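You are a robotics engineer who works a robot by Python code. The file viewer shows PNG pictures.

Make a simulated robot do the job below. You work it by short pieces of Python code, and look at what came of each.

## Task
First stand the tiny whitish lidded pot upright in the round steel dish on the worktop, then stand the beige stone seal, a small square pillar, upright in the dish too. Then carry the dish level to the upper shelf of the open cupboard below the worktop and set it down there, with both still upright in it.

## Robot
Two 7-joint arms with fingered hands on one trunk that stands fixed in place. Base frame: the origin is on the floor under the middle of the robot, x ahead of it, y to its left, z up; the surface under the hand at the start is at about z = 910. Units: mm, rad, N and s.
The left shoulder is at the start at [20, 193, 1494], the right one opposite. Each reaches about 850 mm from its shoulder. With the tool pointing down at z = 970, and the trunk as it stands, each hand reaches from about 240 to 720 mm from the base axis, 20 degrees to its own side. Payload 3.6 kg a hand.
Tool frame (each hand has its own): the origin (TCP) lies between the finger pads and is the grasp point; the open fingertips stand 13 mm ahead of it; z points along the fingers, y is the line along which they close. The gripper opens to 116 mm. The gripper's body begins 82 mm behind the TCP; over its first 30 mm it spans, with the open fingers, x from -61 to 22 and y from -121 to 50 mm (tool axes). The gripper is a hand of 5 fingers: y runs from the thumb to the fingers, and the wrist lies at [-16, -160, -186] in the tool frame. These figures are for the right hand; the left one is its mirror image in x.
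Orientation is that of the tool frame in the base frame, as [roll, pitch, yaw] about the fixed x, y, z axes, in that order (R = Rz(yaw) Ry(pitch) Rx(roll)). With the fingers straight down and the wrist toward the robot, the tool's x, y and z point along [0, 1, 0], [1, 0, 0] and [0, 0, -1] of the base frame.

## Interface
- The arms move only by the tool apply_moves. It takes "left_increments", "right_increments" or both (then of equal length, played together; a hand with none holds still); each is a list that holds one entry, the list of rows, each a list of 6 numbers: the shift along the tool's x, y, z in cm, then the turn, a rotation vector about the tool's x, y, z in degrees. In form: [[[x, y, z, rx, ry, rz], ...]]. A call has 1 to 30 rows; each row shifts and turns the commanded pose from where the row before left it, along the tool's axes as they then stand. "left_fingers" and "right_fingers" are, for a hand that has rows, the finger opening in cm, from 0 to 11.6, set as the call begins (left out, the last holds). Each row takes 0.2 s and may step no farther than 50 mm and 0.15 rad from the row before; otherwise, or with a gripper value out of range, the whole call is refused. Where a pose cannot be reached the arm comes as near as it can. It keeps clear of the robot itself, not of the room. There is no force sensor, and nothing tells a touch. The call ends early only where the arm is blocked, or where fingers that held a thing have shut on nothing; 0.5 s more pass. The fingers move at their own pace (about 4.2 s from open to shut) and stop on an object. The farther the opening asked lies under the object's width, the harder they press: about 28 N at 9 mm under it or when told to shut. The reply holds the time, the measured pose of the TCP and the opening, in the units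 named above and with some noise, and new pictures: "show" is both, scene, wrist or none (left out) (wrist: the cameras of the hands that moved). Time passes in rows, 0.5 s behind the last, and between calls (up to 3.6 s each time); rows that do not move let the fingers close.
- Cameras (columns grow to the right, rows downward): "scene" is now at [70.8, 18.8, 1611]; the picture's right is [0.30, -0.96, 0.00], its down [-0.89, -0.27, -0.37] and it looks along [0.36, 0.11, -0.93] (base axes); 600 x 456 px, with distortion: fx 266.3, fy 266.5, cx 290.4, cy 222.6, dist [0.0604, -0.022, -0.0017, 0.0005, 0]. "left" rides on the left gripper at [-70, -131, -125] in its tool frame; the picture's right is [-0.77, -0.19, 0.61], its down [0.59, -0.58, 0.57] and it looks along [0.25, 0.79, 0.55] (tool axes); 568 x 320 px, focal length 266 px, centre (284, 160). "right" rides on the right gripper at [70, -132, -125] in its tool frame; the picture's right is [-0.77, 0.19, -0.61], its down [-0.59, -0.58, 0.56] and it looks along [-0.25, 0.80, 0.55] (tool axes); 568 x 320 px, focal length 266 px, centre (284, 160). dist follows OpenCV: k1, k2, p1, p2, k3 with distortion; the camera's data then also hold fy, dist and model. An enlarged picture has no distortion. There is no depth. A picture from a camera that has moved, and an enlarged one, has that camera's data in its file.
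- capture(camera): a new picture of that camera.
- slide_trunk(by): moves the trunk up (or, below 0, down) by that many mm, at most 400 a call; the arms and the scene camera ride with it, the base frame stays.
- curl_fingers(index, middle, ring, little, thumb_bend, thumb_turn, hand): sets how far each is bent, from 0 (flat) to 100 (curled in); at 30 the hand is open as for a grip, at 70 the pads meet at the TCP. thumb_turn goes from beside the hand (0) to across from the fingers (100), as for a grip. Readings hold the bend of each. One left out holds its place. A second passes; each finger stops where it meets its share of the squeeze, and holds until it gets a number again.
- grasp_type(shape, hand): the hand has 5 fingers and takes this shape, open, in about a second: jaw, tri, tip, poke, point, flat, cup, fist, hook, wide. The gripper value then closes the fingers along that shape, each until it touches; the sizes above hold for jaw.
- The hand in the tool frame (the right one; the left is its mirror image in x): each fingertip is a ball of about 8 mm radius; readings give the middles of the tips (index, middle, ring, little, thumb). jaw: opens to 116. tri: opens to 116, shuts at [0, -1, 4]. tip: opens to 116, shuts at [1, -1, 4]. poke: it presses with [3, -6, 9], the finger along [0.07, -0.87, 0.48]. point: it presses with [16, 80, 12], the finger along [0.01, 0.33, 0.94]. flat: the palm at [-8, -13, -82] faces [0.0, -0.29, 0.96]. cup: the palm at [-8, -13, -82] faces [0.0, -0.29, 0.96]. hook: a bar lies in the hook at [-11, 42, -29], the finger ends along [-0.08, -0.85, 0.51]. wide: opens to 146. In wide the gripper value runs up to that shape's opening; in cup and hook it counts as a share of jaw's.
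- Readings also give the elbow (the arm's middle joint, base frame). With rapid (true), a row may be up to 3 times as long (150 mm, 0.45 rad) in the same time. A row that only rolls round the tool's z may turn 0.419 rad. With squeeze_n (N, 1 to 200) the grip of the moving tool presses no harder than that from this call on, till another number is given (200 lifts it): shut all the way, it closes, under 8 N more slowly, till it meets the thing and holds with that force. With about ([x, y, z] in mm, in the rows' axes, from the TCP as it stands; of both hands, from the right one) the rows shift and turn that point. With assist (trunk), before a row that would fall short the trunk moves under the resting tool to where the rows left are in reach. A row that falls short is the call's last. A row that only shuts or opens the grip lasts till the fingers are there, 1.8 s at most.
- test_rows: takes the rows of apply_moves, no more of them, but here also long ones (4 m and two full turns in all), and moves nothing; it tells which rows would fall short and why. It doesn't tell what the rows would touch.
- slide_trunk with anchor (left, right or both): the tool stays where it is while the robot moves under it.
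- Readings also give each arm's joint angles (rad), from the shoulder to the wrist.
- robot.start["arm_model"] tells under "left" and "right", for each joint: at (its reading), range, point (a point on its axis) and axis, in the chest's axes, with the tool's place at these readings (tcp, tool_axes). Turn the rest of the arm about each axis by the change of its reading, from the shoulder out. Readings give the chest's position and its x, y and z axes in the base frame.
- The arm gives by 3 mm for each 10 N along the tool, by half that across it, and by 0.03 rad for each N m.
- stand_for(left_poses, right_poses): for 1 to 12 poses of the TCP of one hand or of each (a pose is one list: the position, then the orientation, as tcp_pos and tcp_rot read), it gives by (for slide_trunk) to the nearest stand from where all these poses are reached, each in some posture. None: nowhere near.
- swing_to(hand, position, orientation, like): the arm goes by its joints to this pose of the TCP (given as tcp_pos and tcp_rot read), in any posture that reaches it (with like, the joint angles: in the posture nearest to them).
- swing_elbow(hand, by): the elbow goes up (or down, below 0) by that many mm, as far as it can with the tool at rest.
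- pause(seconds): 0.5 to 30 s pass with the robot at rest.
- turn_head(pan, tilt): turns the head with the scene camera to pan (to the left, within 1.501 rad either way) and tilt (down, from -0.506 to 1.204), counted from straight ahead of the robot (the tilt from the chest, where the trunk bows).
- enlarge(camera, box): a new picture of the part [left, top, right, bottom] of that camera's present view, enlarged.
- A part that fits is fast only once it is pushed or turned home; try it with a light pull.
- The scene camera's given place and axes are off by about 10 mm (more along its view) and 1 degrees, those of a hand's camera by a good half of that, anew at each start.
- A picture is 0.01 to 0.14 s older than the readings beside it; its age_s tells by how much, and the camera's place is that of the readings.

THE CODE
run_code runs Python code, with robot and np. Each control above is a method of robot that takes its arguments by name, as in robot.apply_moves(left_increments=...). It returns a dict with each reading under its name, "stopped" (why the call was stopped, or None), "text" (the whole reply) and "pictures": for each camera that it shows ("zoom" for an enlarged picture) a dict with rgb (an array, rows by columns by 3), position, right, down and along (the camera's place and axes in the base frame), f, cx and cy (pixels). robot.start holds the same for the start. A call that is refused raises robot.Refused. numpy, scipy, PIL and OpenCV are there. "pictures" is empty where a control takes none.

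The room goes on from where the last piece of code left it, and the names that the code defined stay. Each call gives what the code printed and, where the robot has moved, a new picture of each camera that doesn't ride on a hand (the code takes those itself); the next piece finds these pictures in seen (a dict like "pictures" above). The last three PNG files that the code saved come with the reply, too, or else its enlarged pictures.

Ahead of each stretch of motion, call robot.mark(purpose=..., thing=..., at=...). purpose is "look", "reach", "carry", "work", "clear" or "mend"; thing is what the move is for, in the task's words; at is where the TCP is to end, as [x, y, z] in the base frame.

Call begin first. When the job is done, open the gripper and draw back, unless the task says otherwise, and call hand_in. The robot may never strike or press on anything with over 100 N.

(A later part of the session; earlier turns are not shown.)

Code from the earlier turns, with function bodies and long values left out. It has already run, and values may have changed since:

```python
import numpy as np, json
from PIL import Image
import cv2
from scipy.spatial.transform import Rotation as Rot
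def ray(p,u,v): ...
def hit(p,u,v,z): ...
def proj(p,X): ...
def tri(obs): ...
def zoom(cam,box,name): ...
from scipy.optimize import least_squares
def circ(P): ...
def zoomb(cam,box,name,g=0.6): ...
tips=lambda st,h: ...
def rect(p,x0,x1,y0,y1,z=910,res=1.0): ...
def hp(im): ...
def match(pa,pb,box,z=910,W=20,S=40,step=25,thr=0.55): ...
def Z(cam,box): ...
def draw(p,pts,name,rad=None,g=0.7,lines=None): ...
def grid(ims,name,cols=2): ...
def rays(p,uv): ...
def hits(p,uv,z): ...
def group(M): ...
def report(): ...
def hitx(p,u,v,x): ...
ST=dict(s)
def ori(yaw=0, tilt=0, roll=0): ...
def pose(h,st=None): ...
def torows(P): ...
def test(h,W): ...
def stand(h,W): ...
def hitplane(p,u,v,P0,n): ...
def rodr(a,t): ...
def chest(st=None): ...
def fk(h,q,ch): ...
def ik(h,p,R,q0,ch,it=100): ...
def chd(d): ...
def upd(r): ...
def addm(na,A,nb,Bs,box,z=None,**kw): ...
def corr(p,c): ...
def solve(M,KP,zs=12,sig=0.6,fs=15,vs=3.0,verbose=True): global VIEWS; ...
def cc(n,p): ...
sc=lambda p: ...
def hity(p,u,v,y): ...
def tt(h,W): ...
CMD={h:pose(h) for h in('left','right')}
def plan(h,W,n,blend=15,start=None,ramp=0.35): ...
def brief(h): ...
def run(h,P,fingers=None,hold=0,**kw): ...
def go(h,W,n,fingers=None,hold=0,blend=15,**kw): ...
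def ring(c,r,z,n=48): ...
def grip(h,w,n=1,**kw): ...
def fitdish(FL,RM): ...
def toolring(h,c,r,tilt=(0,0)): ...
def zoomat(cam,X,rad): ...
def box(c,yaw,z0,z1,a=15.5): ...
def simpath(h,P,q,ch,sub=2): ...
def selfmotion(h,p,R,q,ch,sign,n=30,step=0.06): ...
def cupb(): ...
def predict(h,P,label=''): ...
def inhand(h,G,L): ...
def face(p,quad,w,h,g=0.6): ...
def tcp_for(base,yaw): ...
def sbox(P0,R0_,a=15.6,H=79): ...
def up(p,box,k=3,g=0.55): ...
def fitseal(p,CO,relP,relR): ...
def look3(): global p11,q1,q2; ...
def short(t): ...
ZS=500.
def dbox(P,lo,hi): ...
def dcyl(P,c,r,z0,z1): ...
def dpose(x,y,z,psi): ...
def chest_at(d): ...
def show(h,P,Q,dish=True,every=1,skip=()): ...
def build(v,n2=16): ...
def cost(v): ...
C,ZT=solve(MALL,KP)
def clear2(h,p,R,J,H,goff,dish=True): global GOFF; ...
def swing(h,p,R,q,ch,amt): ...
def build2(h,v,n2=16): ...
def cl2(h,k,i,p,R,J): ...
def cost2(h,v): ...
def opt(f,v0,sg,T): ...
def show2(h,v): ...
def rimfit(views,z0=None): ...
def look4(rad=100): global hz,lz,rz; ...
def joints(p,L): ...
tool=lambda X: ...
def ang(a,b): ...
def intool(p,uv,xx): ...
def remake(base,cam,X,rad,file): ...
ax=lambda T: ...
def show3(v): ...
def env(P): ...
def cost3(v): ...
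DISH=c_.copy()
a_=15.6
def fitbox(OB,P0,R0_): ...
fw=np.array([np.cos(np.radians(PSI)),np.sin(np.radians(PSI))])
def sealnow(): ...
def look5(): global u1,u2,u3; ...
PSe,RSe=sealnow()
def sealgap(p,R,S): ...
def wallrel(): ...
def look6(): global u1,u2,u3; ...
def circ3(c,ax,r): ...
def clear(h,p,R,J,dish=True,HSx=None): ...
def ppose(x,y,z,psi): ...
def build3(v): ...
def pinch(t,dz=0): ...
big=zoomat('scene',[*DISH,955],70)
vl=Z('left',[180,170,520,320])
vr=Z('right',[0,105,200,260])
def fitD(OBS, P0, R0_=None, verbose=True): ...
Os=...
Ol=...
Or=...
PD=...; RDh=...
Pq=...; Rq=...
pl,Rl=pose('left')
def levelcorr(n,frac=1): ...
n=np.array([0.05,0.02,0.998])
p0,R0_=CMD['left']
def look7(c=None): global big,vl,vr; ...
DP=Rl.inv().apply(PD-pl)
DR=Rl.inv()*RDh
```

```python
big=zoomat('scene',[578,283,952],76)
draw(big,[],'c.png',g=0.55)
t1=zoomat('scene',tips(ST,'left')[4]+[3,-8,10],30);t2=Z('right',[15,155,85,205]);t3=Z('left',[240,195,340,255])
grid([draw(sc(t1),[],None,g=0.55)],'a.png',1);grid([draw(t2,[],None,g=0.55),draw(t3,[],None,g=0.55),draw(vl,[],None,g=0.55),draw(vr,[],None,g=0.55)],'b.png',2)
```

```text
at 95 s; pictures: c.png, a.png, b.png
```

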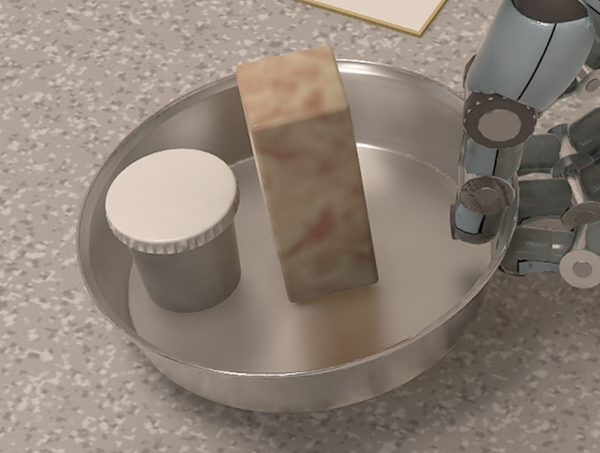

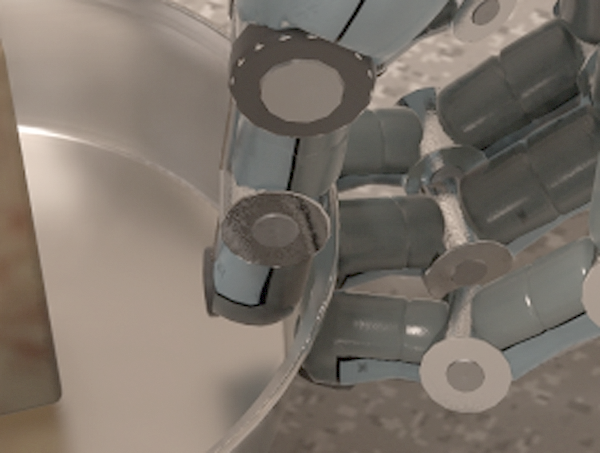

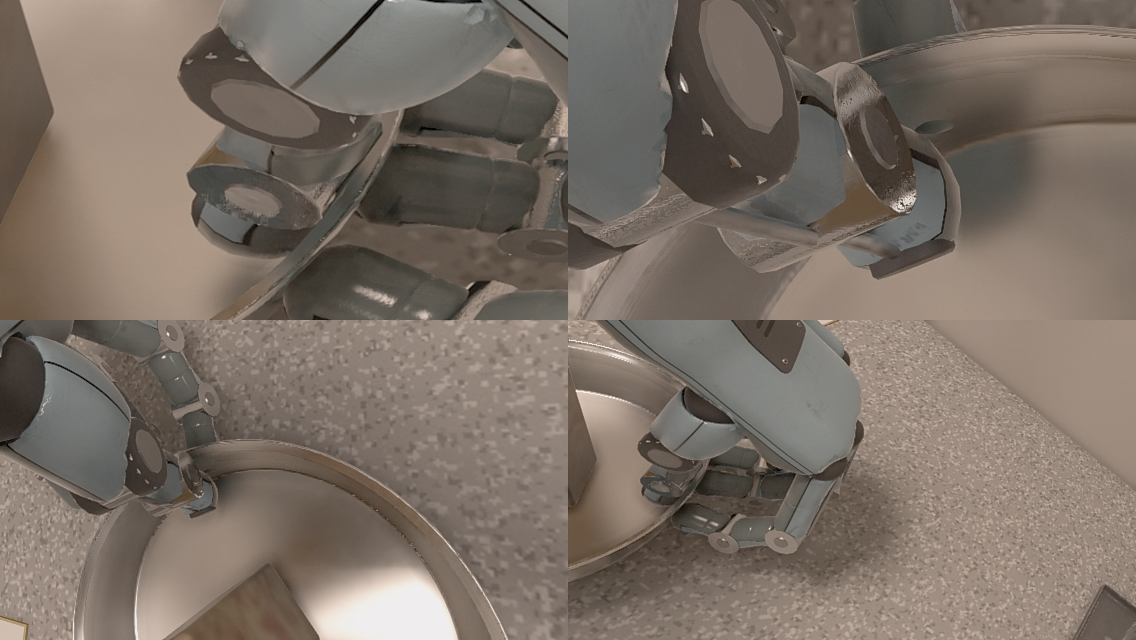

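```python
Os=[(sc(big),'rim',[(77,235),(519,200),(275,376),(135,128),(440,85),(350,59),(135,336),(450,317),(225,76),(200,369),(380,357)]),(sc(big),'floor',[(365,146),(420,160),(450,178),(245,159),(129,290)]),(sc(big),'low',[(290,413),(210,402),(400,388),(160,372)])]
Ol=[(corr(vl,C['left']),'rim',[(255,119),(330,135),(410,185),(470,255),(506,315),(74,310),(82,255),(105,200)]),(corr(vl,C['left']),'floor',[(270,149),(340,167),(405,214),(462,310),(136,280),(150,222)])]
for O in (Os,Ol,Os+Ol): PD,RDh=fitD(O,np.r_[DISH,ZT])
Pq,Rq=fitbox([(sc(big),[((235,64),(-a_,a_,79)),((331,45),(a_,a_,79)),((350,108),(a_,-a_,79)),((250,129),(-a_,-a_,79)),((290,303),(-a_,-a_,0)),((379,282),(a_,-a_,0))])],PSe,RSe)
print(np.round(Pq,1),np.round(Rq.as_matrix().T,3))
pl,Rl=pose('left');T_=RDh.inv().apply(tips(ST,'left')-PD);print('tips r,h in dish',np.round(np.c_[np.linalg.norm(T_[:,:2],axis=1),T_[:,2]],1).tolist());print('dish in tool',np.round(Rl.inv().apply(PD-pl),1),np.round(Rl.inv().apply(RDh.apply([0,0,1])),3))
for nm,a,b,c in [('IP',(277,229),(253,201),(311,138)),('MCP',(301,89),(265,109),(172,55))]:
    X,e=tri([(sc(t1),*a),(corr(t2,C['right']),*b),(corr(t3,C['left']),*c)]);print(nm,np.round(Rl.inv().apply(X-pl),1),np.round(e,1))
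```

```text
base [580.8 281.1 920.8] normal [-0.076  0.086  0.993] tilt 6.6 toward 131 rms 0.59 sd [1.7 1.  1.7 0.3 0.3]
base [582.5 281.6 920.9] normal [-0.052  0.102  0.993] tilt 6.6 toward 117 rms 0.34 sd [0.7 0.5 1.2 0.9 0.9]
base [583.4 282.2 918.5] normal [-0.083  0.086  0.993] tilt 6.9 toward 134 rms 0.64 sd [0.3 0.2 0.3 0.3 0.2]
[ 0.2  0.3  0.  -0.5 -0.4 -0.1  0.2  0.2 -0.1 -0.1  0.   0.2]
[587.4 279.  931.3] [[ 0.583 -0.802  0.129]
 [ 0.806  0.591  0.026]
 [-0.097  0.088  0.991]]
tips r,h in dish [[71.4, 18.2], [73.3, 17.4], [74.8, 25.1], [91.9, 35.4], [59.3, 26.3]]
dish in tool [  4.3 -50.1  56.9] [ 0.029 -0.521 -0.853]
IP [-13.6 -24.2 -18.2] [0.4 1.5 1.4]
MCP [-18.6 -37.5 -51. ] [0.3 1.  1.3]
at 95 s; pictures: none, as the robot has not moved
```

```python
p0,R0_=CMD['left'];lat=np.array([-fw[1],fw[0],0])
Rn=Rot.from_rotvec(lat*np.radians(10))*R0_;print(np.round(Rn.inv().apply([0,0,1]),3))
pn=p0+R0_.apply([0,-6,4])-Rn.apply([0,-6,4])+[-6,0,0]
DP=Rl.inv().apply(PD-pl);DR=Rl.inv()*RDh;vl1=vl
r=go('left',[(pn,Rn)],7)
look7()
```

```text
[ 0.052 -0.579 -0.814]
["left joints allow a turn about the tool's z of: [0.175, -1.92]"]
left t 96.8 pos [611.7 221.4 947.4] err [-0.1  2.1  1.5] [-0.08 -0.25  0.04] w 2.5 bend [72.0, 71.0, 73.0, 72.0, 63.0, 100.0] 
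 tips [[-9.1, 0.0, 3.7], [7.5, 3.2, 5.7], [27.9, -0.8, -0.3], [42.8, 3.6, -16.2], [-1.1, -13.6, 3.5]] 
 q [1.025, 0.574, -0.621, 0.84, 1.059, -1.389, -0.752] elbow [313.2, 297.4, 1202.6] chest [9.1, -0.1, 1314.6] stopped None
if rigid: base [576.5 286.4 930.1] normal [ 0.014 -0.069  0.997]
at 97 s; pictures: scene, a.png, b.png, c.png
```

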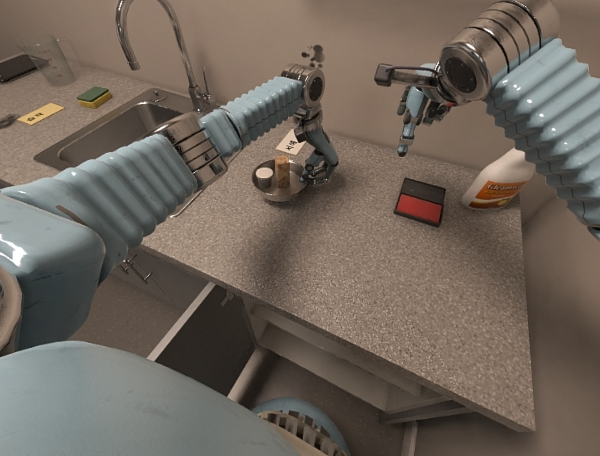

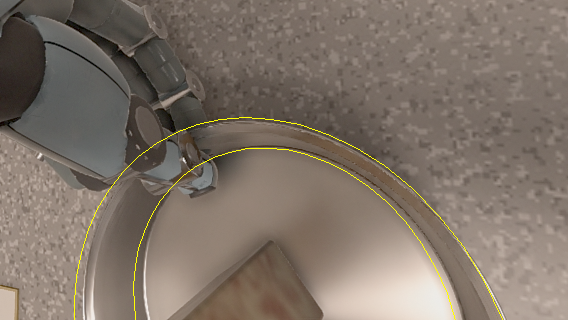

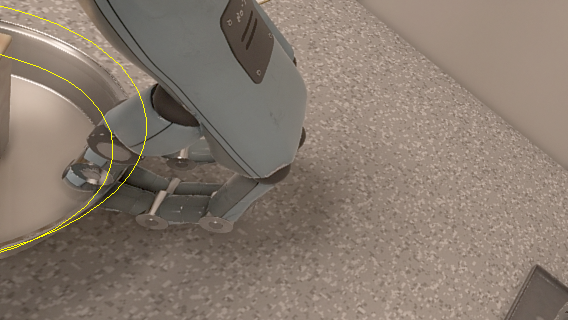

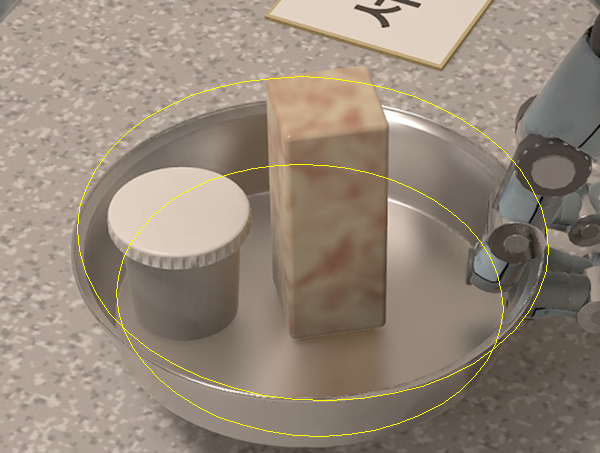

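```python
draw(big,[],'c.png',g=0.55);draw(vl,[],'a.png',g=0.55)
t1=zoomat('scene',tips(ST,'left')[4]+[3,-8,10],30);draw(t1,[],'b.png',g=0.55)
Os=[(sc(big),'rim',[(71,252),(542,258),(310,401),(140,139),(460,133),(240,102),(140,351),(470,356),(220,390),(400,390)]),(sc(big),'floor',[(255,196),(400,203),(450,227)]),(sc(big),'low',[(315,446),(230,436),(420,425),(160,399)])]
Ol=[(corr(vl,C['left']),'rim',[(255,121),(330,135),(410,183),(470,252),(505,315),(84,310),(90,255),(110,205)]),(corr(vl,C['left']),'floor',[(270,148),(340,166),(405,213),(458,310),(145,285),(155,225)])]
for O in (Os,Ol,Os+Ol): PD,RDh=fitD(O,np.r_[DISH,ZT])
Pq,Rq=fitbox([(sc(big),[((266,77),(-a_,a_,79)),((368,66),(a_,a_,79)),((389,128),(a_,-a_,79)),((285,141),(-a_,-a_,79)),((292,338),(-a_,-a_,0)),((386,325),(a_,-a_,0))])],PSe,RSe)
print(np.round(Pq,1),np.round(Rq.as_matrix().T,3))
pl,Rl=pose('left');T_=RDh.inv().apply(tips(ST,'left')-PD);print('tips r,h in dish',np.round(np.c_[np.linalg.norm(T_[:,:2],axis=1),T_[:,2]],1).tolist());print('dish in tool',np.round(Rl.inv().apply(PD-pl),1),np.round(Rl.inv().apply(RDh.apply([0,0,1])),3))
```

```text
base [569.2 283.3 930.8] normal [ 0.056 -0.008  0.998] tilt 3.2 toward -8 rms 0.95 sd [1.9 1.1 1.9 0.3 0.3]
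base [574.1 286.6 926.5] normal [ 0.036 -0.049  0.998] tilt 3.5 toward -53 rms 0.35 sd [0.5 0.5 1.3 0.9 0.9]
base [573.6 285.6 926.6] normal [ 0.046 -0.014  0.999] tilt 2.8 toward -17 rms 0.91 sd [0.2 0.2 0.3 0.3 0.2]
[ 0.3  0.1 -0.2 -0.2 -0.1  0.   0.1  0.  -0.1  0.   0.1  0. ]
[580.8 280.9 937.7] [[ 0.608 -0.794 -0.014]
 [ 0.794  0.608 -0.015]
 [ 0.021 -0.002  1.   ]]
tips r,h in dish [[72.8, 19.6], [73.6, 17.6], [77.3, 26.5], [93.9, 38.7], [60.7, 27.8]]
dish in tool [  1.3 -49.   60.1] [ 0.086 -0.544 -0.835]
at 97 s; pictures: c.png, a.png, b.png
```

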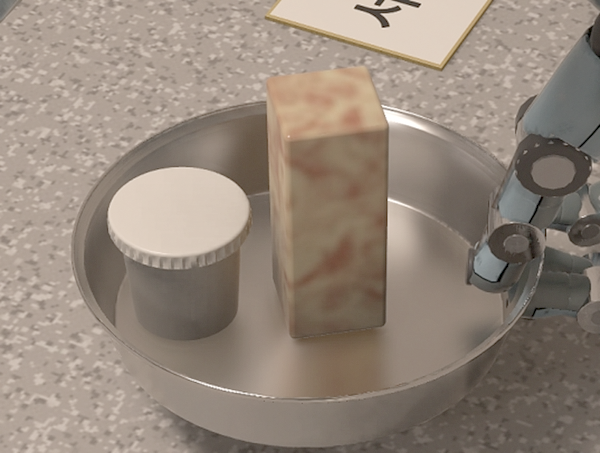

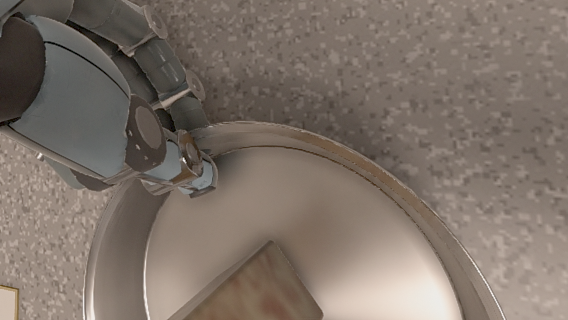

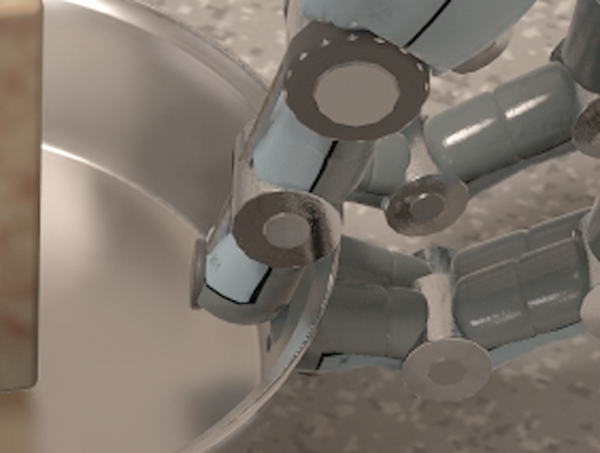

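```python
UP=np.array([0.075,-0.551,-0.831]);UP/=np.linalg.norm(UP);GP_=np.array([1.5,-49.3,60.]);vl2=vl
DP=GP_.copy()
Fv=np.array([0,1.,0]);Fv-=UP*(Fv@UP);Fv/=np.linalg.norm(Fv);DR=Rot.from_matrix(np.array([Fv,np.cross(UP,Fv),UP]).T)
def ppose(x,y,z,psi):
    R=Rot.from_euler('z',psi,degrees=True)*DR.inv();return np.array([x,y,z],float)-R.apply(GP_),R
def dishcmd():
    p,R=CMD['left'];f=(R*DR).apply([1,0,0]);return np.r_[p+R.apply(GP_),np.degrees(np.arctan2(f[1],f[0]))]
print(np.round(dishcmd(),1))
def chest_at(d):
    c=chest();return c[0]+[-d*0.06,0,d],Rot.from_euler('y',-d*0.00018).as_matrix()@c[1]
def swing(h,p,R,q,ch,amt):
    if abs(amt)<1e-3:return q
    prev=None;n=int(abs(amt)/0.25)+1
    for k in range(n):
        x,Rx,P,A=fk(h,q,ch);J=np.vstack([np.cross(A,x-P).T/300,A.T]);N=np.linalg.svd(J)[2][-1]
        N=N*(np.sign(fk(h,q+0.01*N,ch)[2][3][2]-P[3][2]) if prev is None else np.sign(N@prev));prev=N
        q=ik(h,p,R,q+N*amt/n,ch)[0]
    return q
def build3(v):
    h='left';d0,xs,ys,ps,sw,d2,xw,yw,pw,ye,pe=v
    P1=plan(h,[ppose(440,260,930,-62)],2,ramp=.05);Q1=simpath(h,P1,np.array(ST['left_joint angles']),chest())
    q=Q1[-1][0]
    for k in (0.5,1):q=ik(h,*P1[-1],q,chest_at(d0*k))[0]
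    P2=plan(h,[ppose(xs,ys,932,ps)],5,start=P1[-1],ramp=.05);Q2=simpath(h,P2,q,chest_at(d0))
    q=swing(h,*P2[-1],Q2[-1][0],chest_at(d0),sw/100);P4=[P2[-1]];Q4=[]
    for k in range(1,8):
        pp=ppose(xs,ys,932+d2*k/7,ps);q,e,J=ik(h,*pp,q,chest_at(d0+d2*k/7));P4.append(pp);Q4.append((q,e,J))
    P5=plan(h,[ppose(xw,yw,ZS+16,pw),ppose(442,ye,ZS+13,pe)],8,start=P4[-1],ramp=.05)+[ppose(442,ye,ZS-3,pe)];Q5=simpath(h,P5,q,chest_at(d0+d2))
    return [(P1+P2[1:],Q1+Q2),([P1[-1]],[]),([P1[-1]],[]),(P4,Q4),(P5,Q5)]
V5=opt(lambda v:cost3(v)+abs(v[0])*3+max(-398-v[5],0)**2*10,[120,160,205,-78,-130,-365,290,170,-45,160,-12],[15,5,6,8,25,15,15,12,10,15,8],70);show3(V5)
q=np.array(ST['right_joint angles'])
for d in (60,120,60,0,-60,-120,-180,-250,-290):
    q,e,J=ik('right',*pose('right'),q,chest_at(d));print(d,np.round(J[3]),np.round(q,2),round(e))
```

```text
[573.7 283.9 925.7 -54.6]
3211.8753973471253 [ 112.  163.  208.  -75. -145. -357.  276.  163.  -94.  127. -110.] [1.6 1.3 0.7 0.6 1.2 2.3 4.1 3.6 1.2 6.8 3. ]
0 [507. 272. 928.] el [ 267.  351. 1170.] [ 0.81  0.72 -0.6   1.37  1.06 -1.48 -0.55] 0 [('dish-lpan', 55), ('dish-rail', 55), ('hand-rail', 55)]
0 [440. 260. 930.] el [ 223.  387. 1154.] [ 0.64  0.82 -0.58  1.74  1.06 -1.51 -0.42] 0 [('dish-lpan', 57), ('dish-rail', 57), ('hand-rail', 59)]
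0 [389. 251. 930.] el [ 170.  381. 1221.] [ 0.43  0.75 -0.69  1.72  0.89 -1.3  -0.47] 0 [('dish-lpan', 57), ('dish-rail', 57), ('hand-rail', 59)]
0 [330. 240. 931.] el [ 133.  398. 1216.] [ 0.31  0.81 -0.72  1.94  0.82 -1.32 -0.39] 0 [('dish-rail', 58), ('dish-lpan', 58), ('hand-rail', 60)]
0 [272. 229. 931.] el [  98.  410. 1213.] [ 0.19  0.85 -0.76  2.13  0.73 -1.33 -0.32] 0 [('dish-rail', 58), ('dish-door', 65), ('dish-lpan', 66)]
0 [214. 218. 932.] el [  63.  417. 1211.] [ 0.08  0.87 -0.82  2.29  0.6  -1.35 -0.27] 0 [('dish-top', 69), ('dish-door', 71), ('hand-top', 79)]
0 [163. 208. 932.] el [  31.  419. 1210.] [-0.03  0.88 -0.89  2.4   0.46 -1.36 -0.24] 0 [('dish-door', 78), ('dish-top', 102), ('dish-body', 106)]
3 [163. 208. 881.] el [-111.  222. 1092.] [-0.49  0.15 -0.31  2.39  0.22 -1.69 -1.11] 0 [('hand-top', 37), ('dish-top', 42), ('dish-door', 47)]
3 [163. 208. 830.] el [-111.  222. 1043.] [-0.5   0.15 -0.31  2.39  0.21 -1.68 -1.11] 0 [('hand-top', 32), ('dish-door', 37), ('dish-top', 41)]
3 [163. 208. 779.] el [-111.  222.  993.] [-0.5   0.15 -0.31  2.4   0.21 -1.68 -1.12] 0 [('hand-top', 35), ('dish-door', 37), ('dish-top', 67)]
3 [163. 208. 728.] el [-111.  223.  944.] [-0.5   0.15 -0.31  2.4   0.21 -1.67 -1.12] 0 [('dish-door', 37), ('hand-top', 45), ('hand-body', 61)]
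3 [163. 208. 677.] el [-112.  223.  894.] [-0.5   0.15 -0.32  2.41  0.21 -1.67 -1.12] 0 [('dish-door', 37), ('fore-body', 43), ('hand-body', 45)]
3 [163. 208. 626.] el [-112.  223.  845.] [-0.51  0.15 -0.32  2.42  0.2  -1.66 -1.12] 0 [('hand-body', 36), ('dish-door', 37), ('fore-body', 37)]
3 [163. 208. 575.] el [-112.  223.  796.] [-0.51  0.16 -0.32  2.42  0.2  -1.66 -1.12] 0 [('hand-body', 31), ('dish-door', 37), ('fore-body', 37)]
4 [189. 198. 561.] el [-87. 225. 784.] [-0.42  0.15 -0.34  2.34  0.21 -1.66 -1.15] 0 [('fore-body', 39), ('dish-body', 41), ('hand-body', 42)]
4 [222. 186. 544.] el [-56. 227. 772.] [-0.32  0.15 -0.36  2.22  0.23 -1.65 -1.2 ] 0 [('dish-body', 31), ('hand-body', 35), ('wrist-top', 39)]
4 [254. 173. 528.] el [-24. 227. 764.] [-0.22  0.15 -0.38  2.1   0.26 -1.63 -1.26] 0 [('wrist-top', 37), ('elbow-door', 38), ('hand-body', 38)]
4 [291. 161. 516.] el [ 11. 226. 758.] [-0.11  0.14 -0.39  1.98  0.29 -1.62 -1.31] 0 [('elbow-door', 37), ('wrist-top', 42), ('elbow-body', 42)]
4 [331. 152. 515.] el [ 50. 222. 756.] [ 0.01  0.13 -0.38  1.87  0.33 -1.64 -1.36] 0 [('wrist-rail', 24), ('fore-rail', 29), ('elbow-door', 37)]
4 [370. 143. 514.] el [ 89. 218. 759.] [ 0.12  0.12 -0.37  1.75  0.37 -1.64 -1.4 ] 0 [('wrist-rail', 20), ('fore-rail', 25), ('elbow-door', 38)]
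4 [410. 134. 514.] el [126. 212. 765.] [ 0.24  0.11 -0.36  1.61  0.41 -1.62 -1.46] 0 [('wrist-rail', 21), ('fore-rail', 26), ('elbow-door', 40)]
4 [442. 127. 513.] el [156. 206. 774.] [ 0.34  0.1  -0.35  1.49  0.44 -1.6  -1.52] 0 [('wrist-rail', 21), ('fore-rail', 26), ('elbow-door', 43)]
4 [442. 127. 497.] el [155. 205. 774.] [ 0.34  0.1  -0.35  1.44  0.43 -1.55 -1.53] 0 [('fore-rail', 37), ('wrist-rail', 37), ('elbow-door', 45)]
60 [ 317. -255. 1247.] [ 1.02  0.44 -0.77  1.65  0.42 -1.4   0.95] 0
120 [ 299. -254. 1281.] [ 0.93  0.41 -0.84  1.57  0.34 -1.27  0.97] 0
60 [ 317. -254. 1247.] [ 1.02  0.44 -0.77  1.65  0.42 -1.4   0.95] 0
0 [ 335. -251. 1216.] [ 1.13  0.45 -0.71  1.68  0.51 -1.51  0.93] 0
-60 [ 351. -244. 1190.] [ 1.24  0.46 -0.64  1.68  0.59 -1.61  0.9 ] 0
-120 [ 364. -233. 1168.] [ 1.37  0.47 -0.58  1.63  0.66 -1.7   0.88] 0
-180 [ 372. -221. 1149.] [ 1.51  0.47 -0.53  1.55  0.72 -1.76  0.84] 0
-250 [ 374. -204. 1131.] [ 1.69  0.46 -0.49  1.4   0.77 -1.82  0.78] 0
-290 [ 371. -193. 1123.] [ 1.8   0.46 -0.47  1.29  0.79 -1.83  0.73] 0
at 97 s; pictures: none, as the robot has not moved
```

```python
robot.mark(purpose='carry',thing='round steel dish',at=[465,85,523])
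P=plan('left',[ppose(440,260,928,-62)],10,ramp=.45);Q=predict('left',P)
r=run('left',P)
def look8(ref=None,rad=76):
    global vl,big
    pl,Rl=pose('left');c=pl+Rl.apply(DP)
    big=zoomat('scene',c+[0,0,40],rad);vl=Z('left',[180,170,520,320])
    Rd_=Rl*DR;LL=[c+Rd_.apply(ring([0,0],74.2,40.1))]
    a=cv2.cvtColor(vl['rgb'],cv2.COLOR_RGB2GRAY);b=cv2.cvtColor((ref or vl2)['rgb'],cv2.COLOR_RGB2GRAY)
    eb=cv2.Canny(cv2.GaussianBlur((255*(b/255.)**.5).astype(np.uint8),(0,0),0.8),35,70)>0
    im=(255*(vl['rgb']/255.)**.55).astype(np.uint8);im2=im.copy();im2[eb]=[0,255,255]
    Image.fromarray(np.hstack([im,im2])).save('a.png');draw(sc(big),[],'b.png',g=0.55,lines=LL)
    print('if rigid: base',np.round(c,1),'normal',np.round(Rd_.apply([0,0,1]),3))
look8()
```

```text
elbow min [ 222.  292. 1153.] max [ 317.  387. 1204.] end [ 222.  387. 1153.] [ 0.64  0.82 -0.58  1.74  1.06 -1.51 -0.42] err 0.0
["left joints allow a turn about the tool's z of: [1.047, -2.443]"]
left t 99.2 pos [467.6 193.  952. ] err [-1.1  1.6  1.4] [-0.02  0.06  0.23] w 4.7 bend [72.0, 71.0, 73.0, 72.0, 63.0, 100.0] 
 tips [[-12.9, -0.6, 3.7], [9.7, 2.6, 3.9], [27.9, -0.8, -0.3], [42.8, 3.6, -16.2], [0.4, -15.3, 3.6]] 
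 q [0.656, 0.845, -0.609, 1.751, 1.084, -1.485, -0.4] elbow [222.9, 396.1, 1161.0] chest [10.3, -0.1, 1313.3] stopped None
if rigid: base [438.6 261.4 929.4] normal [0.001 0.    1.   ]
at 99 s; pictures: scene, a.png, b.png
```

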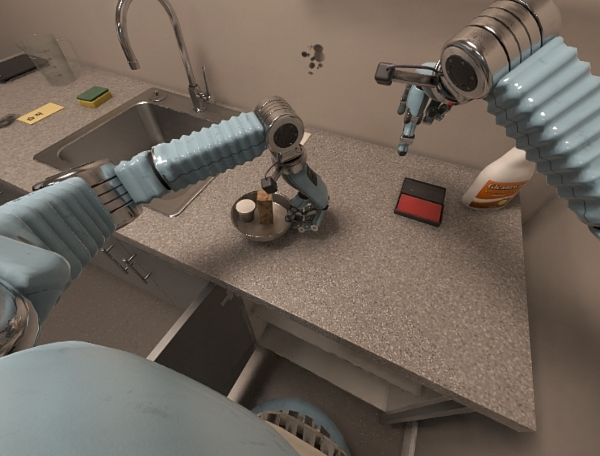

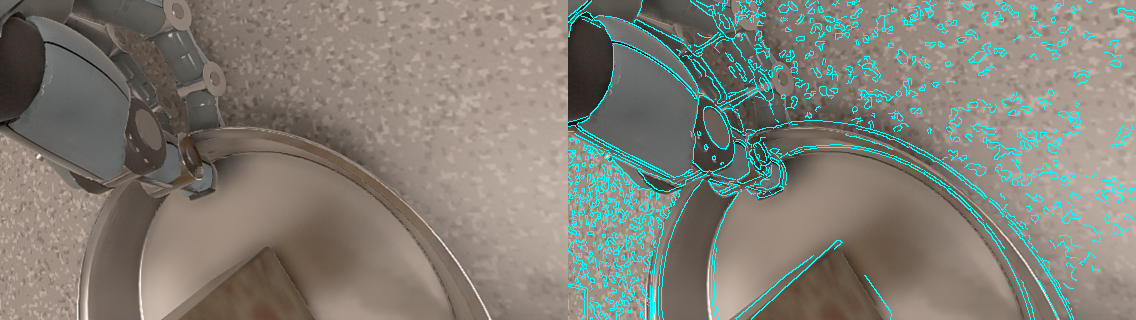

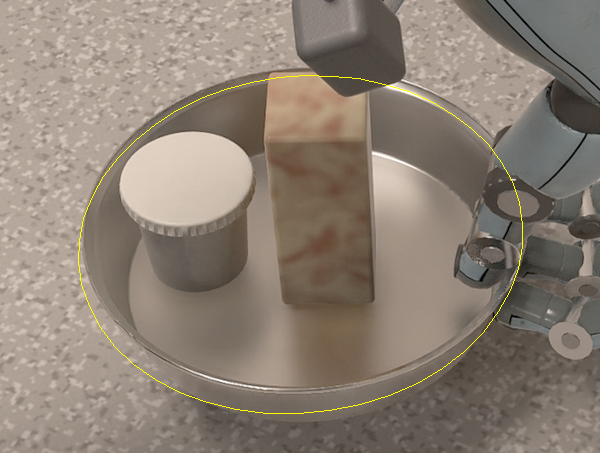

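```python
def rep(Os,Ol):
    global PD,RDh
    pl,Rl=pose('left')
    for O in [o for o in (Os,Ol,(Os+Ol) if Os and Ol else None) if o]:
        PD,RDh=fitD(O,pl+Rl.apply(DP));T_=RDh.inv().apply(tips(ST,'left')-PD)
        print('   tips r,h',np.round(np.c_[np.linalg.norm(T_[:,:2],axis=1),T_[:,2]],1).tolist(),'in tool',np.round(Rl.inv().apply(PD-pl),1),np.round(Rl.inv().apply(RDh.apply([0,0,1])),3))
Os=[(sc(big),'rim',[(82,240),(522,225),(290,392),(150,112),(460,116),(250,72),(140,341),(450,341),(210,380),(380,379)]),(sc(big),'floor',[(385,154),(430,168),(465,193),(258,155)]),(sc(big),'low',[(300,423),(230,413),(400,400)])]
Ol=[(corr(vl,C['left']),'rim',[(240,126),(330,145),(410,200),(470,275),(492,315),(79,310),(86,255),(107,205)]),(corr(vl,C['left']),'floor',[(260,151),(340,174),(405,230),(445,310),(139,285),(150,225)])]
rep(Os,Ol)
print([ (k,v) for k,v in vl.items() if k=='age_s'],big['age_s'])
t1=zoomat('scene',tips(ST,'left')[4]+[3,-12,8],30);t3=Z('left',[235,165,365,250])
draw(t1,[],'a.png',g=0.55);draw(t3,[],'b.png',g=0.55);draw(big,[],'c.png',g=0.55)
```

```text
base [441.8 262.4 932.4] normal [0.032 0.011 0.999] tilt 2.0 toward 19 rms 1.44 sd [1.8 1.5 2.5 0.5 0.4]
   tips r,h [[73.9, 15.6], [73.8, 16.1], [76.1, 23.4], [92.2, 35.8], [59.4, 25.1]] in tool [  5.  -50.4  57.5] [ 0.108 -0.546 -0.831]
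base [444.2 262.  925.9] normal [-0.019 -0.015  1.   ] tilt 1.4 toward -142 rms 0.35 sd [0.6 0.5 1.2 1.  0.9]
   tips r,h [[72.7, 23.3], [72.3, 22.5], [74.5, 28.8], [90.9, 40.4], [58.0, 32.1]] in tool [  6.5 -45.6  62.2] [ 0.05  -0.548 -0.835]
base [440.6 262.  933.4] normal [ 0.044 -0.001  0.999] tilt 2.5 toward -1 rms 1.33 sd [0.3 0.3 0.4 0.4 0.2]
   tips r,h [[73.4, 15.6], [73.7, 16.3], [76.1, 23.6], [92.2, 36.3], [59.0, 25.0]] in tool [  3.8 -51.1  56.6] [ 0.113 -0.533 -0.839]
[('age_s', 0.085)] 0.105
at 99 s; pictures: a.png, b.png, c.png
```

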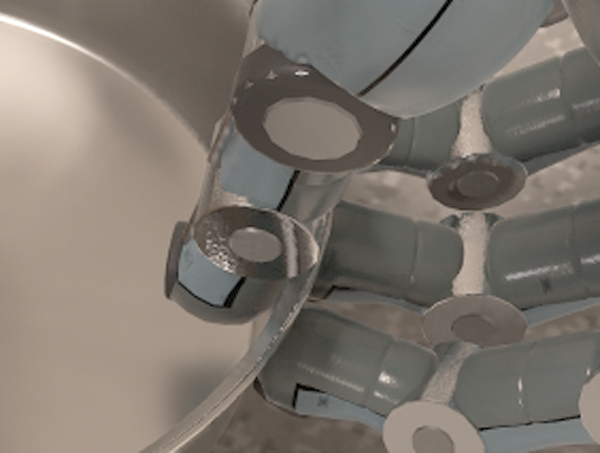

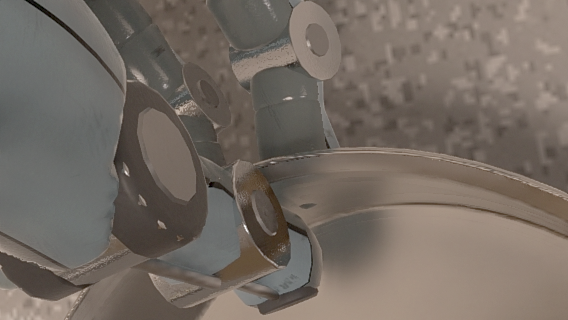

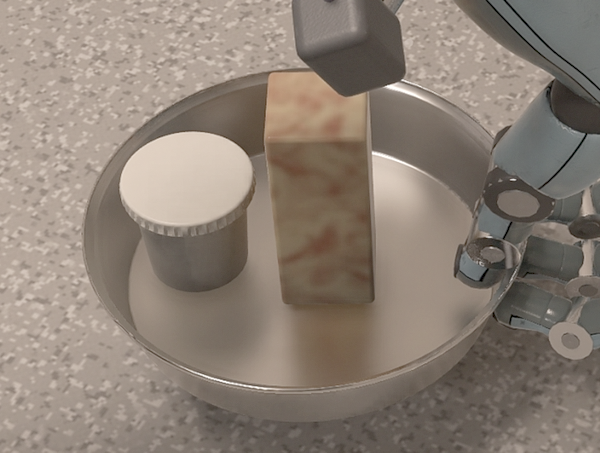

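```python
vl3=vl
r=upd(robot.slide_trunk(by=115,anchor='both'));print(r['text'].split('trunk travel')[-1]);brief('left');brief('right')
look8(vl3)
t3=Z('left',[235,165,365,250]);draw(t3,[],'c.png',g=0.55)
```

```text
left (down, up): [-550.0, 212.0]
chest position: [4.8, 1.1, 1357.0]
chest axes: [[0.9999, 0.0, -0.016], [0.0, 1.0, -0.0003], [0.016, 0.0003, 0.9999]]
head pan, tilt: [0.449, 0.899]
left t 101.7 pos [467.4 193.  952.7] err [-1.3  1.6  2.1] [-0.02  0.06  0.23] w 2.6 bend [72.0, 72.0, 73.0, 72.0, 63.0, 100.0] 
 tips [[-10.1, -0.5, 4.4], [9.3, 2.2, 4.4], [27.9, -0.8, -0.3], [42.8, 3.6, -16.2], [0.4, -15.3, 3.6]] 
 q [0.613, 0.799, -0.66, 1.656, 1.031, -1.391, -0.452] elbow [220.1, 383.5, 1191.4] chest [4.8, 1.1, 1357.0] stopped None
right t 101.7 pos [ 610.4   34.1 1150.6] err [-1.6 -0.9  0.6] [0.31 0.14 0.1 ] w 115.8 bend [30.0, 30.0, 95.0, 96.0, 30.0, 98.0] 
 tips [[10.1, 65.7, 4.4], [-10.1, 65.7, 4.3], [-26.0, -27.4, -51.6], [-36.8, -29.2, -60.5], [-0.3, -67.0, 3.9]] 
 q [1.049, 0.44, -0.761, 1.651, 0.447, -1.428, 0.944] elbow [321.4, -254.0, 1236.9] chest [4.8, 1.1, 1357.0] stopped None
if rigid: base [438.4 261.4 930.1] normal [0.001 0.    1.   ]
at 102 s; pictures: scene, a.png, b.png, c.png
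```

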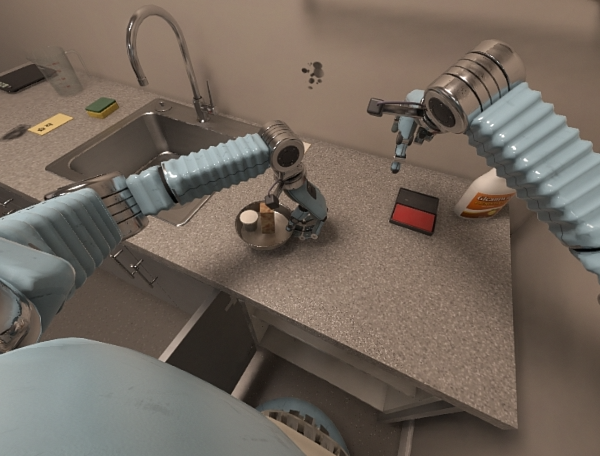

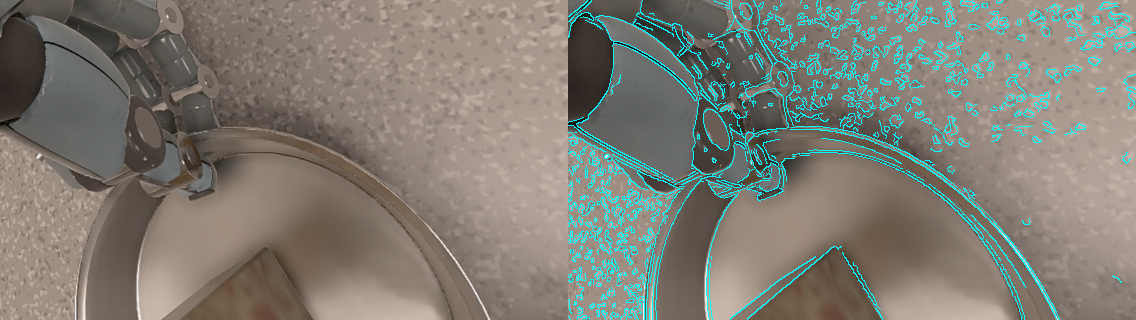

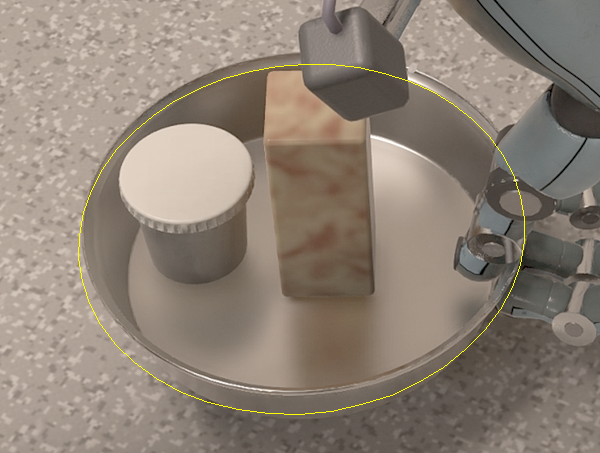

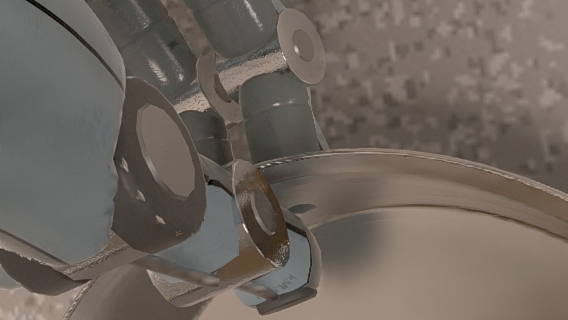

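```python
print({k:v for k,v in r.items() if k not in('pictures','text') and not k.startswith(('left_','right_'))})
print([l for l in r['text'].split('\n') if not l.startswith(('left_','right_'))])
for y in (208,300):
    W=[ppose(163,y,932,-75)];P=plan('left',W,14);Q=predict('left',P);print(tt('left',W))
```

```text
{'stopped': None, 't': 101.7, 'right hand out of reach, approached as far as the arm can': 'row 1', 'trunk travel left (down, up)': [-550.0, 212.0], 'chest position': [4.8, 1.1, 1357.0], 'chest axes': [[0.9999, 0.0, -0.016], [0.0, 1.0, -0.0003], [0.016, 0.0003, 0.9999]], 'head pan, tilt': [0.449, 0.899]}
['t: 101.7', 'right hand out of reach, approached as far as the arm can: row 1', 'trunk travel left (down, up): [-550.0, 212.0]', 'chest position: [4.8, 1.1, 1357.0]', 'chest axes: [[0.9999, 0.0, -0.016], [0.0, 1.0, -0.0003], [0.016, 0.0003, 0.9999]]', 'head pan, tilt: [0.449, 0.899]']
 elbow min [ -74.  183. 1054.] max [ 215.  433. 1188.] end [ -74.  183. 1059.] [-0.39  0.   -0.24  2.48  0.16 -1.98 -1.18] err 26.3
left hand would fall short: row 1 (row 1: joint 4 at its end (1 is at the shoulder); short by 36.0 mm and 0.035 rad; the last pose is in reach with the trunk moved by 50.0 mm)
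 elbow min [ -83.  320. 1083.] max [ 215.  481. 1234.] end [ -83.  338. 1099.] [-0.41  0.5  -0.    2.48  0.73 -1.79 -0.99] err 18.8
left hand would fall short: row 1 (row 1: joint 4 at its end (1 is at the shoulder); short by 23.0 mm and 0.017 rad; another posture of the arm reaches the last pose)
at 102 s; pictures: scene
```

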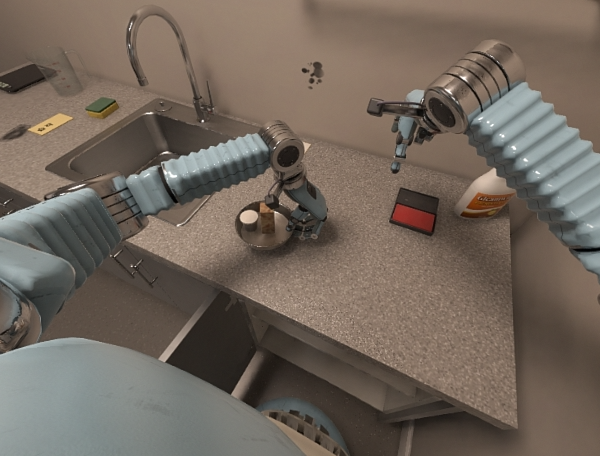

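```python
def slide(by,anchor=None):
    r=upd(robot.slide_trunk(by=by,anchor=anchor) if anchor else robot.slide_trunk(by=by))
    print([l for l in r['text'].split('\n') if not l.startswith(('left_','right_'))]);return r
r=slide(72,'left');CMD['right']=pose('right');brief('left');brief('right')
look8(vl3)
W=[ppose(163,208,932,-75)];P=plan('left',W,14);Q=predict('left',P);print(tt('left',W))
```

```text
['t: 103.5', 'trunk travel left (down, up): [-622.0, 140.0]', 'chest position: [3.2, 0.2, 1430.5]', 'chest axes: [[1.0, 0.0, -0.0058], [0.0, 1.0, -0.0004], [0.0058, 0.0004, 1.0]]', 'head pan, tilt: [0.449, 0.899]']
left t 103.5 pos [468.5 193.9 951.4] err [-0.2  2.5  0.8] [0.01 0.13 0.29] w 2.5 bend [72.0, 72.0, 73.0, 72.0, 63.0, 100.0] 
 tips [[-9.7, -0.9, 4.6], [9.3, 2.2, 4.4], [27.6, -1.1, -2.4], [42.8, 3.6, -16.2], [-1.2, -14.5, 4.4]] 
 q [0.557, 0.707, -0.721, 1.471, 0.958, -1.239, -0.545] elbow [204.6, 361.8, 1235.6] chest [3.2, 0.2, 1430.5] stopped None
right t 103.5 pos [ 611.4   33.3 1220.9] err [0. 0. 0.] [0. 0. 0.] w 115.8 bend [30.0, 30.0, 95.0, 96.0, 30.0, 98.0] 
 tips [[10.1, 65.7, 4.4], [-10.1, 65.7, 4.3], [-26.0, -27.4, -51.6], [-36.8, -29.2, -60.5], [-0.3, -67.0, 3.9]] 
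 q [0.909, 0.246, -0.517, 1.625, 0.258, -1.503, 0.7] elbow [297.2, -212.6, 1263.4] chest [3.2, 0.2, 1430.5] stopped None
if rigid: base [439.4 262.3 928.9] normal [ 0.002 -0.     1.   ]
 elbow min [  37.  363. 1218.] max [ 206.  422. 1236.] end [  37.  422. 1218.] [-0.01  0.9  -0.93  2.39  0.46 -1.33 -0.21] err 0.0
every row is in reach
at 104 s; pictures: scene, a.png, b.png
```

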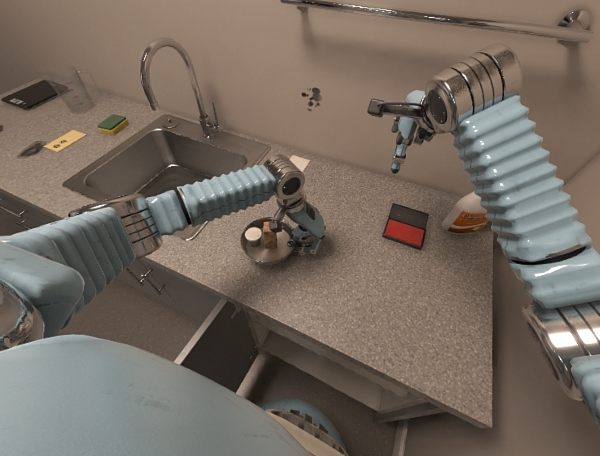

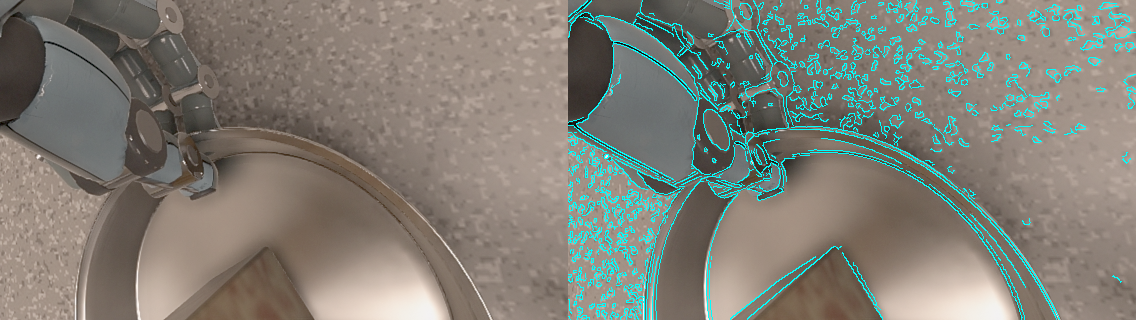

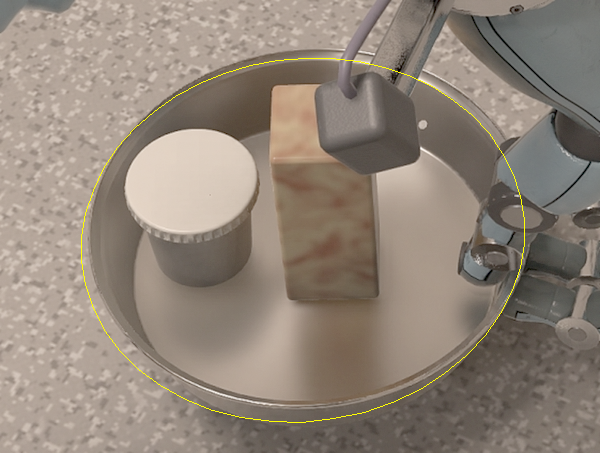

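```python
GP_=np.array([5.5,-50,59.5]);DP=GP_.copy()
def chest_at(d):
    c=chest();z=c[0][2]+d
    x=np.interp(z,[1000,1100,1200,1314,1357,1430,1495],[45,31,19,9,5.5,3,1])-np.interp(c[0][2],[1000,1100,1200,1314,1357,1430,1495],[45,31,19,9,5.5,3,1])
    return c[0]+[x,0,d],Rot.from_euler('y',x*0.0032).as_matrix()@c[1]
q0=np.array(ST['left_joint angles'])
for sw in (-0.8,-1.0,-1.2,-1.4,-1.6):
    q=swing('left',*CMD['left'],q0,chest(),sw);J=fk('left',q,chest())[2]
    P=plan('left',[ppose(164,208,932,-75)],14);Q=simpath('left',P,q,chest());QQ=np.array([x[0] for x in Q])
    print(sw,np.round(J[3]),np.round(q,2),'->',np.round(Q[-1][2][3]),np.round(Q[-1][0],2),'q6 min',round(QQ[:,5].min(),2))
print(np.round(fk('left',q0,chest())[2][3]),ST['left_elbow'])
```

```text
-0.8 [ 175.  292. 1173.] [ 0.39  0.39 -0.25  1.46  0.61 -1.51 -0.83] -> [ -73.  325. 1162.] [-0.37  0.5  -0.52  2.38  0.35 -1.55 -0.73] q6 min -1.61
-1.0 [ 171.  270. 1163.] [ 0.38  0.3  -0.14  1.46  0.51 -1.56 -0.91] -> [ -93.  289. 1154.] [-0.43  0.37 -0.44  2.37  0.31 -1.6  -0.88] q6 min -1.68
-1.2 [ 168.  246. 1156.] [ 0.37  0.21 -0.03  1.46  0.4  -1.61 -1.  ] -> [-108.  249. 1150.] [-0.48  0.24 -0.36  2.37  0.25 -1.65 -1.02] q6 min -1.73
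-1.4 [ 168.  221. 1152.] [ 0.37  0.12  0.08  1.46  0.3  -1.64 -1.09] -> [-118.  206. 1149.] [-0.53  0.1  -0.3   2.37  0.19 -1.68 -1.18] q6 min -1.77
-1.6 [ 168.  197. 1151.] [ 0.38  0.03  0.18  1.46  0.19 -1.66 -1.18] -> [-122.  162. 1152.] [-0.57 -0.05 -0.23  2.37  0.12 -1.7  -1.34] q6 min -1.8
[ 206.  363. 1236.] [204.6, 361.8, 1235.6]
at 104 s; pictures: none, as the robot has not moved
```

```python
r=upd(robot.swing_elbow(hand='left',by=-82));print([l for l in r['text'].split('\n') if not l.startswith(('left_','right_'))]);brief('left')
look8(vl3)
W=[ppose(164,207,932,-75)];P=plan('left',W,14);Q=predict('left',P);print(tt('left',W))
```

```text
['t: 104.9', 'trunk travel left (down, up): [-622.0, 140.0]', 'chest position: [2.5, 0.1, 1429.5]', 'chest axes: [[1.0, 0.0, -0.0059], [0.0, 1.0, -0.0003], [0.0059, 0.0003, 1.0]]', 'head pan, tilt: [0.449, 0.899]']
left t 104.9 pos [468.5 193.9 951.8] err [-0.2  2.5  1.2] [-0.15  0.06  0.28] w 2.5 bend [72.0, 72.0, 73.0, 72.0, 63.0, 100.0] 
 tips [[-9.5, -1.4, 3.7], [9.3, 2.2, 4.4], [28.0, -0.5, -1.7], [42.8, 3.6, -16.2], [-1.2, -14.5, 4.4]] 
 q [0.375, 0.269, -0.098, 1.463, 0.475, -1.583, -0.935] elbow [170.0, 265.3, 1159.8] chest [2.5, 0.1, 1429.5] stopped None
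if rigid: base [442.9 264.2 930.2] normal [0.001 0.003 1.   ]
 elbow min [ -98.  262. 1126.] max [ 169.  276. 1159.] end [ -98.  276. 1151.] [-0.44  0.33 -0.42  2.37  0.29 -1.62 -0.92] err 0.0
every row is in reach
at 105 s; pictures: scene, a.png, b.png
```

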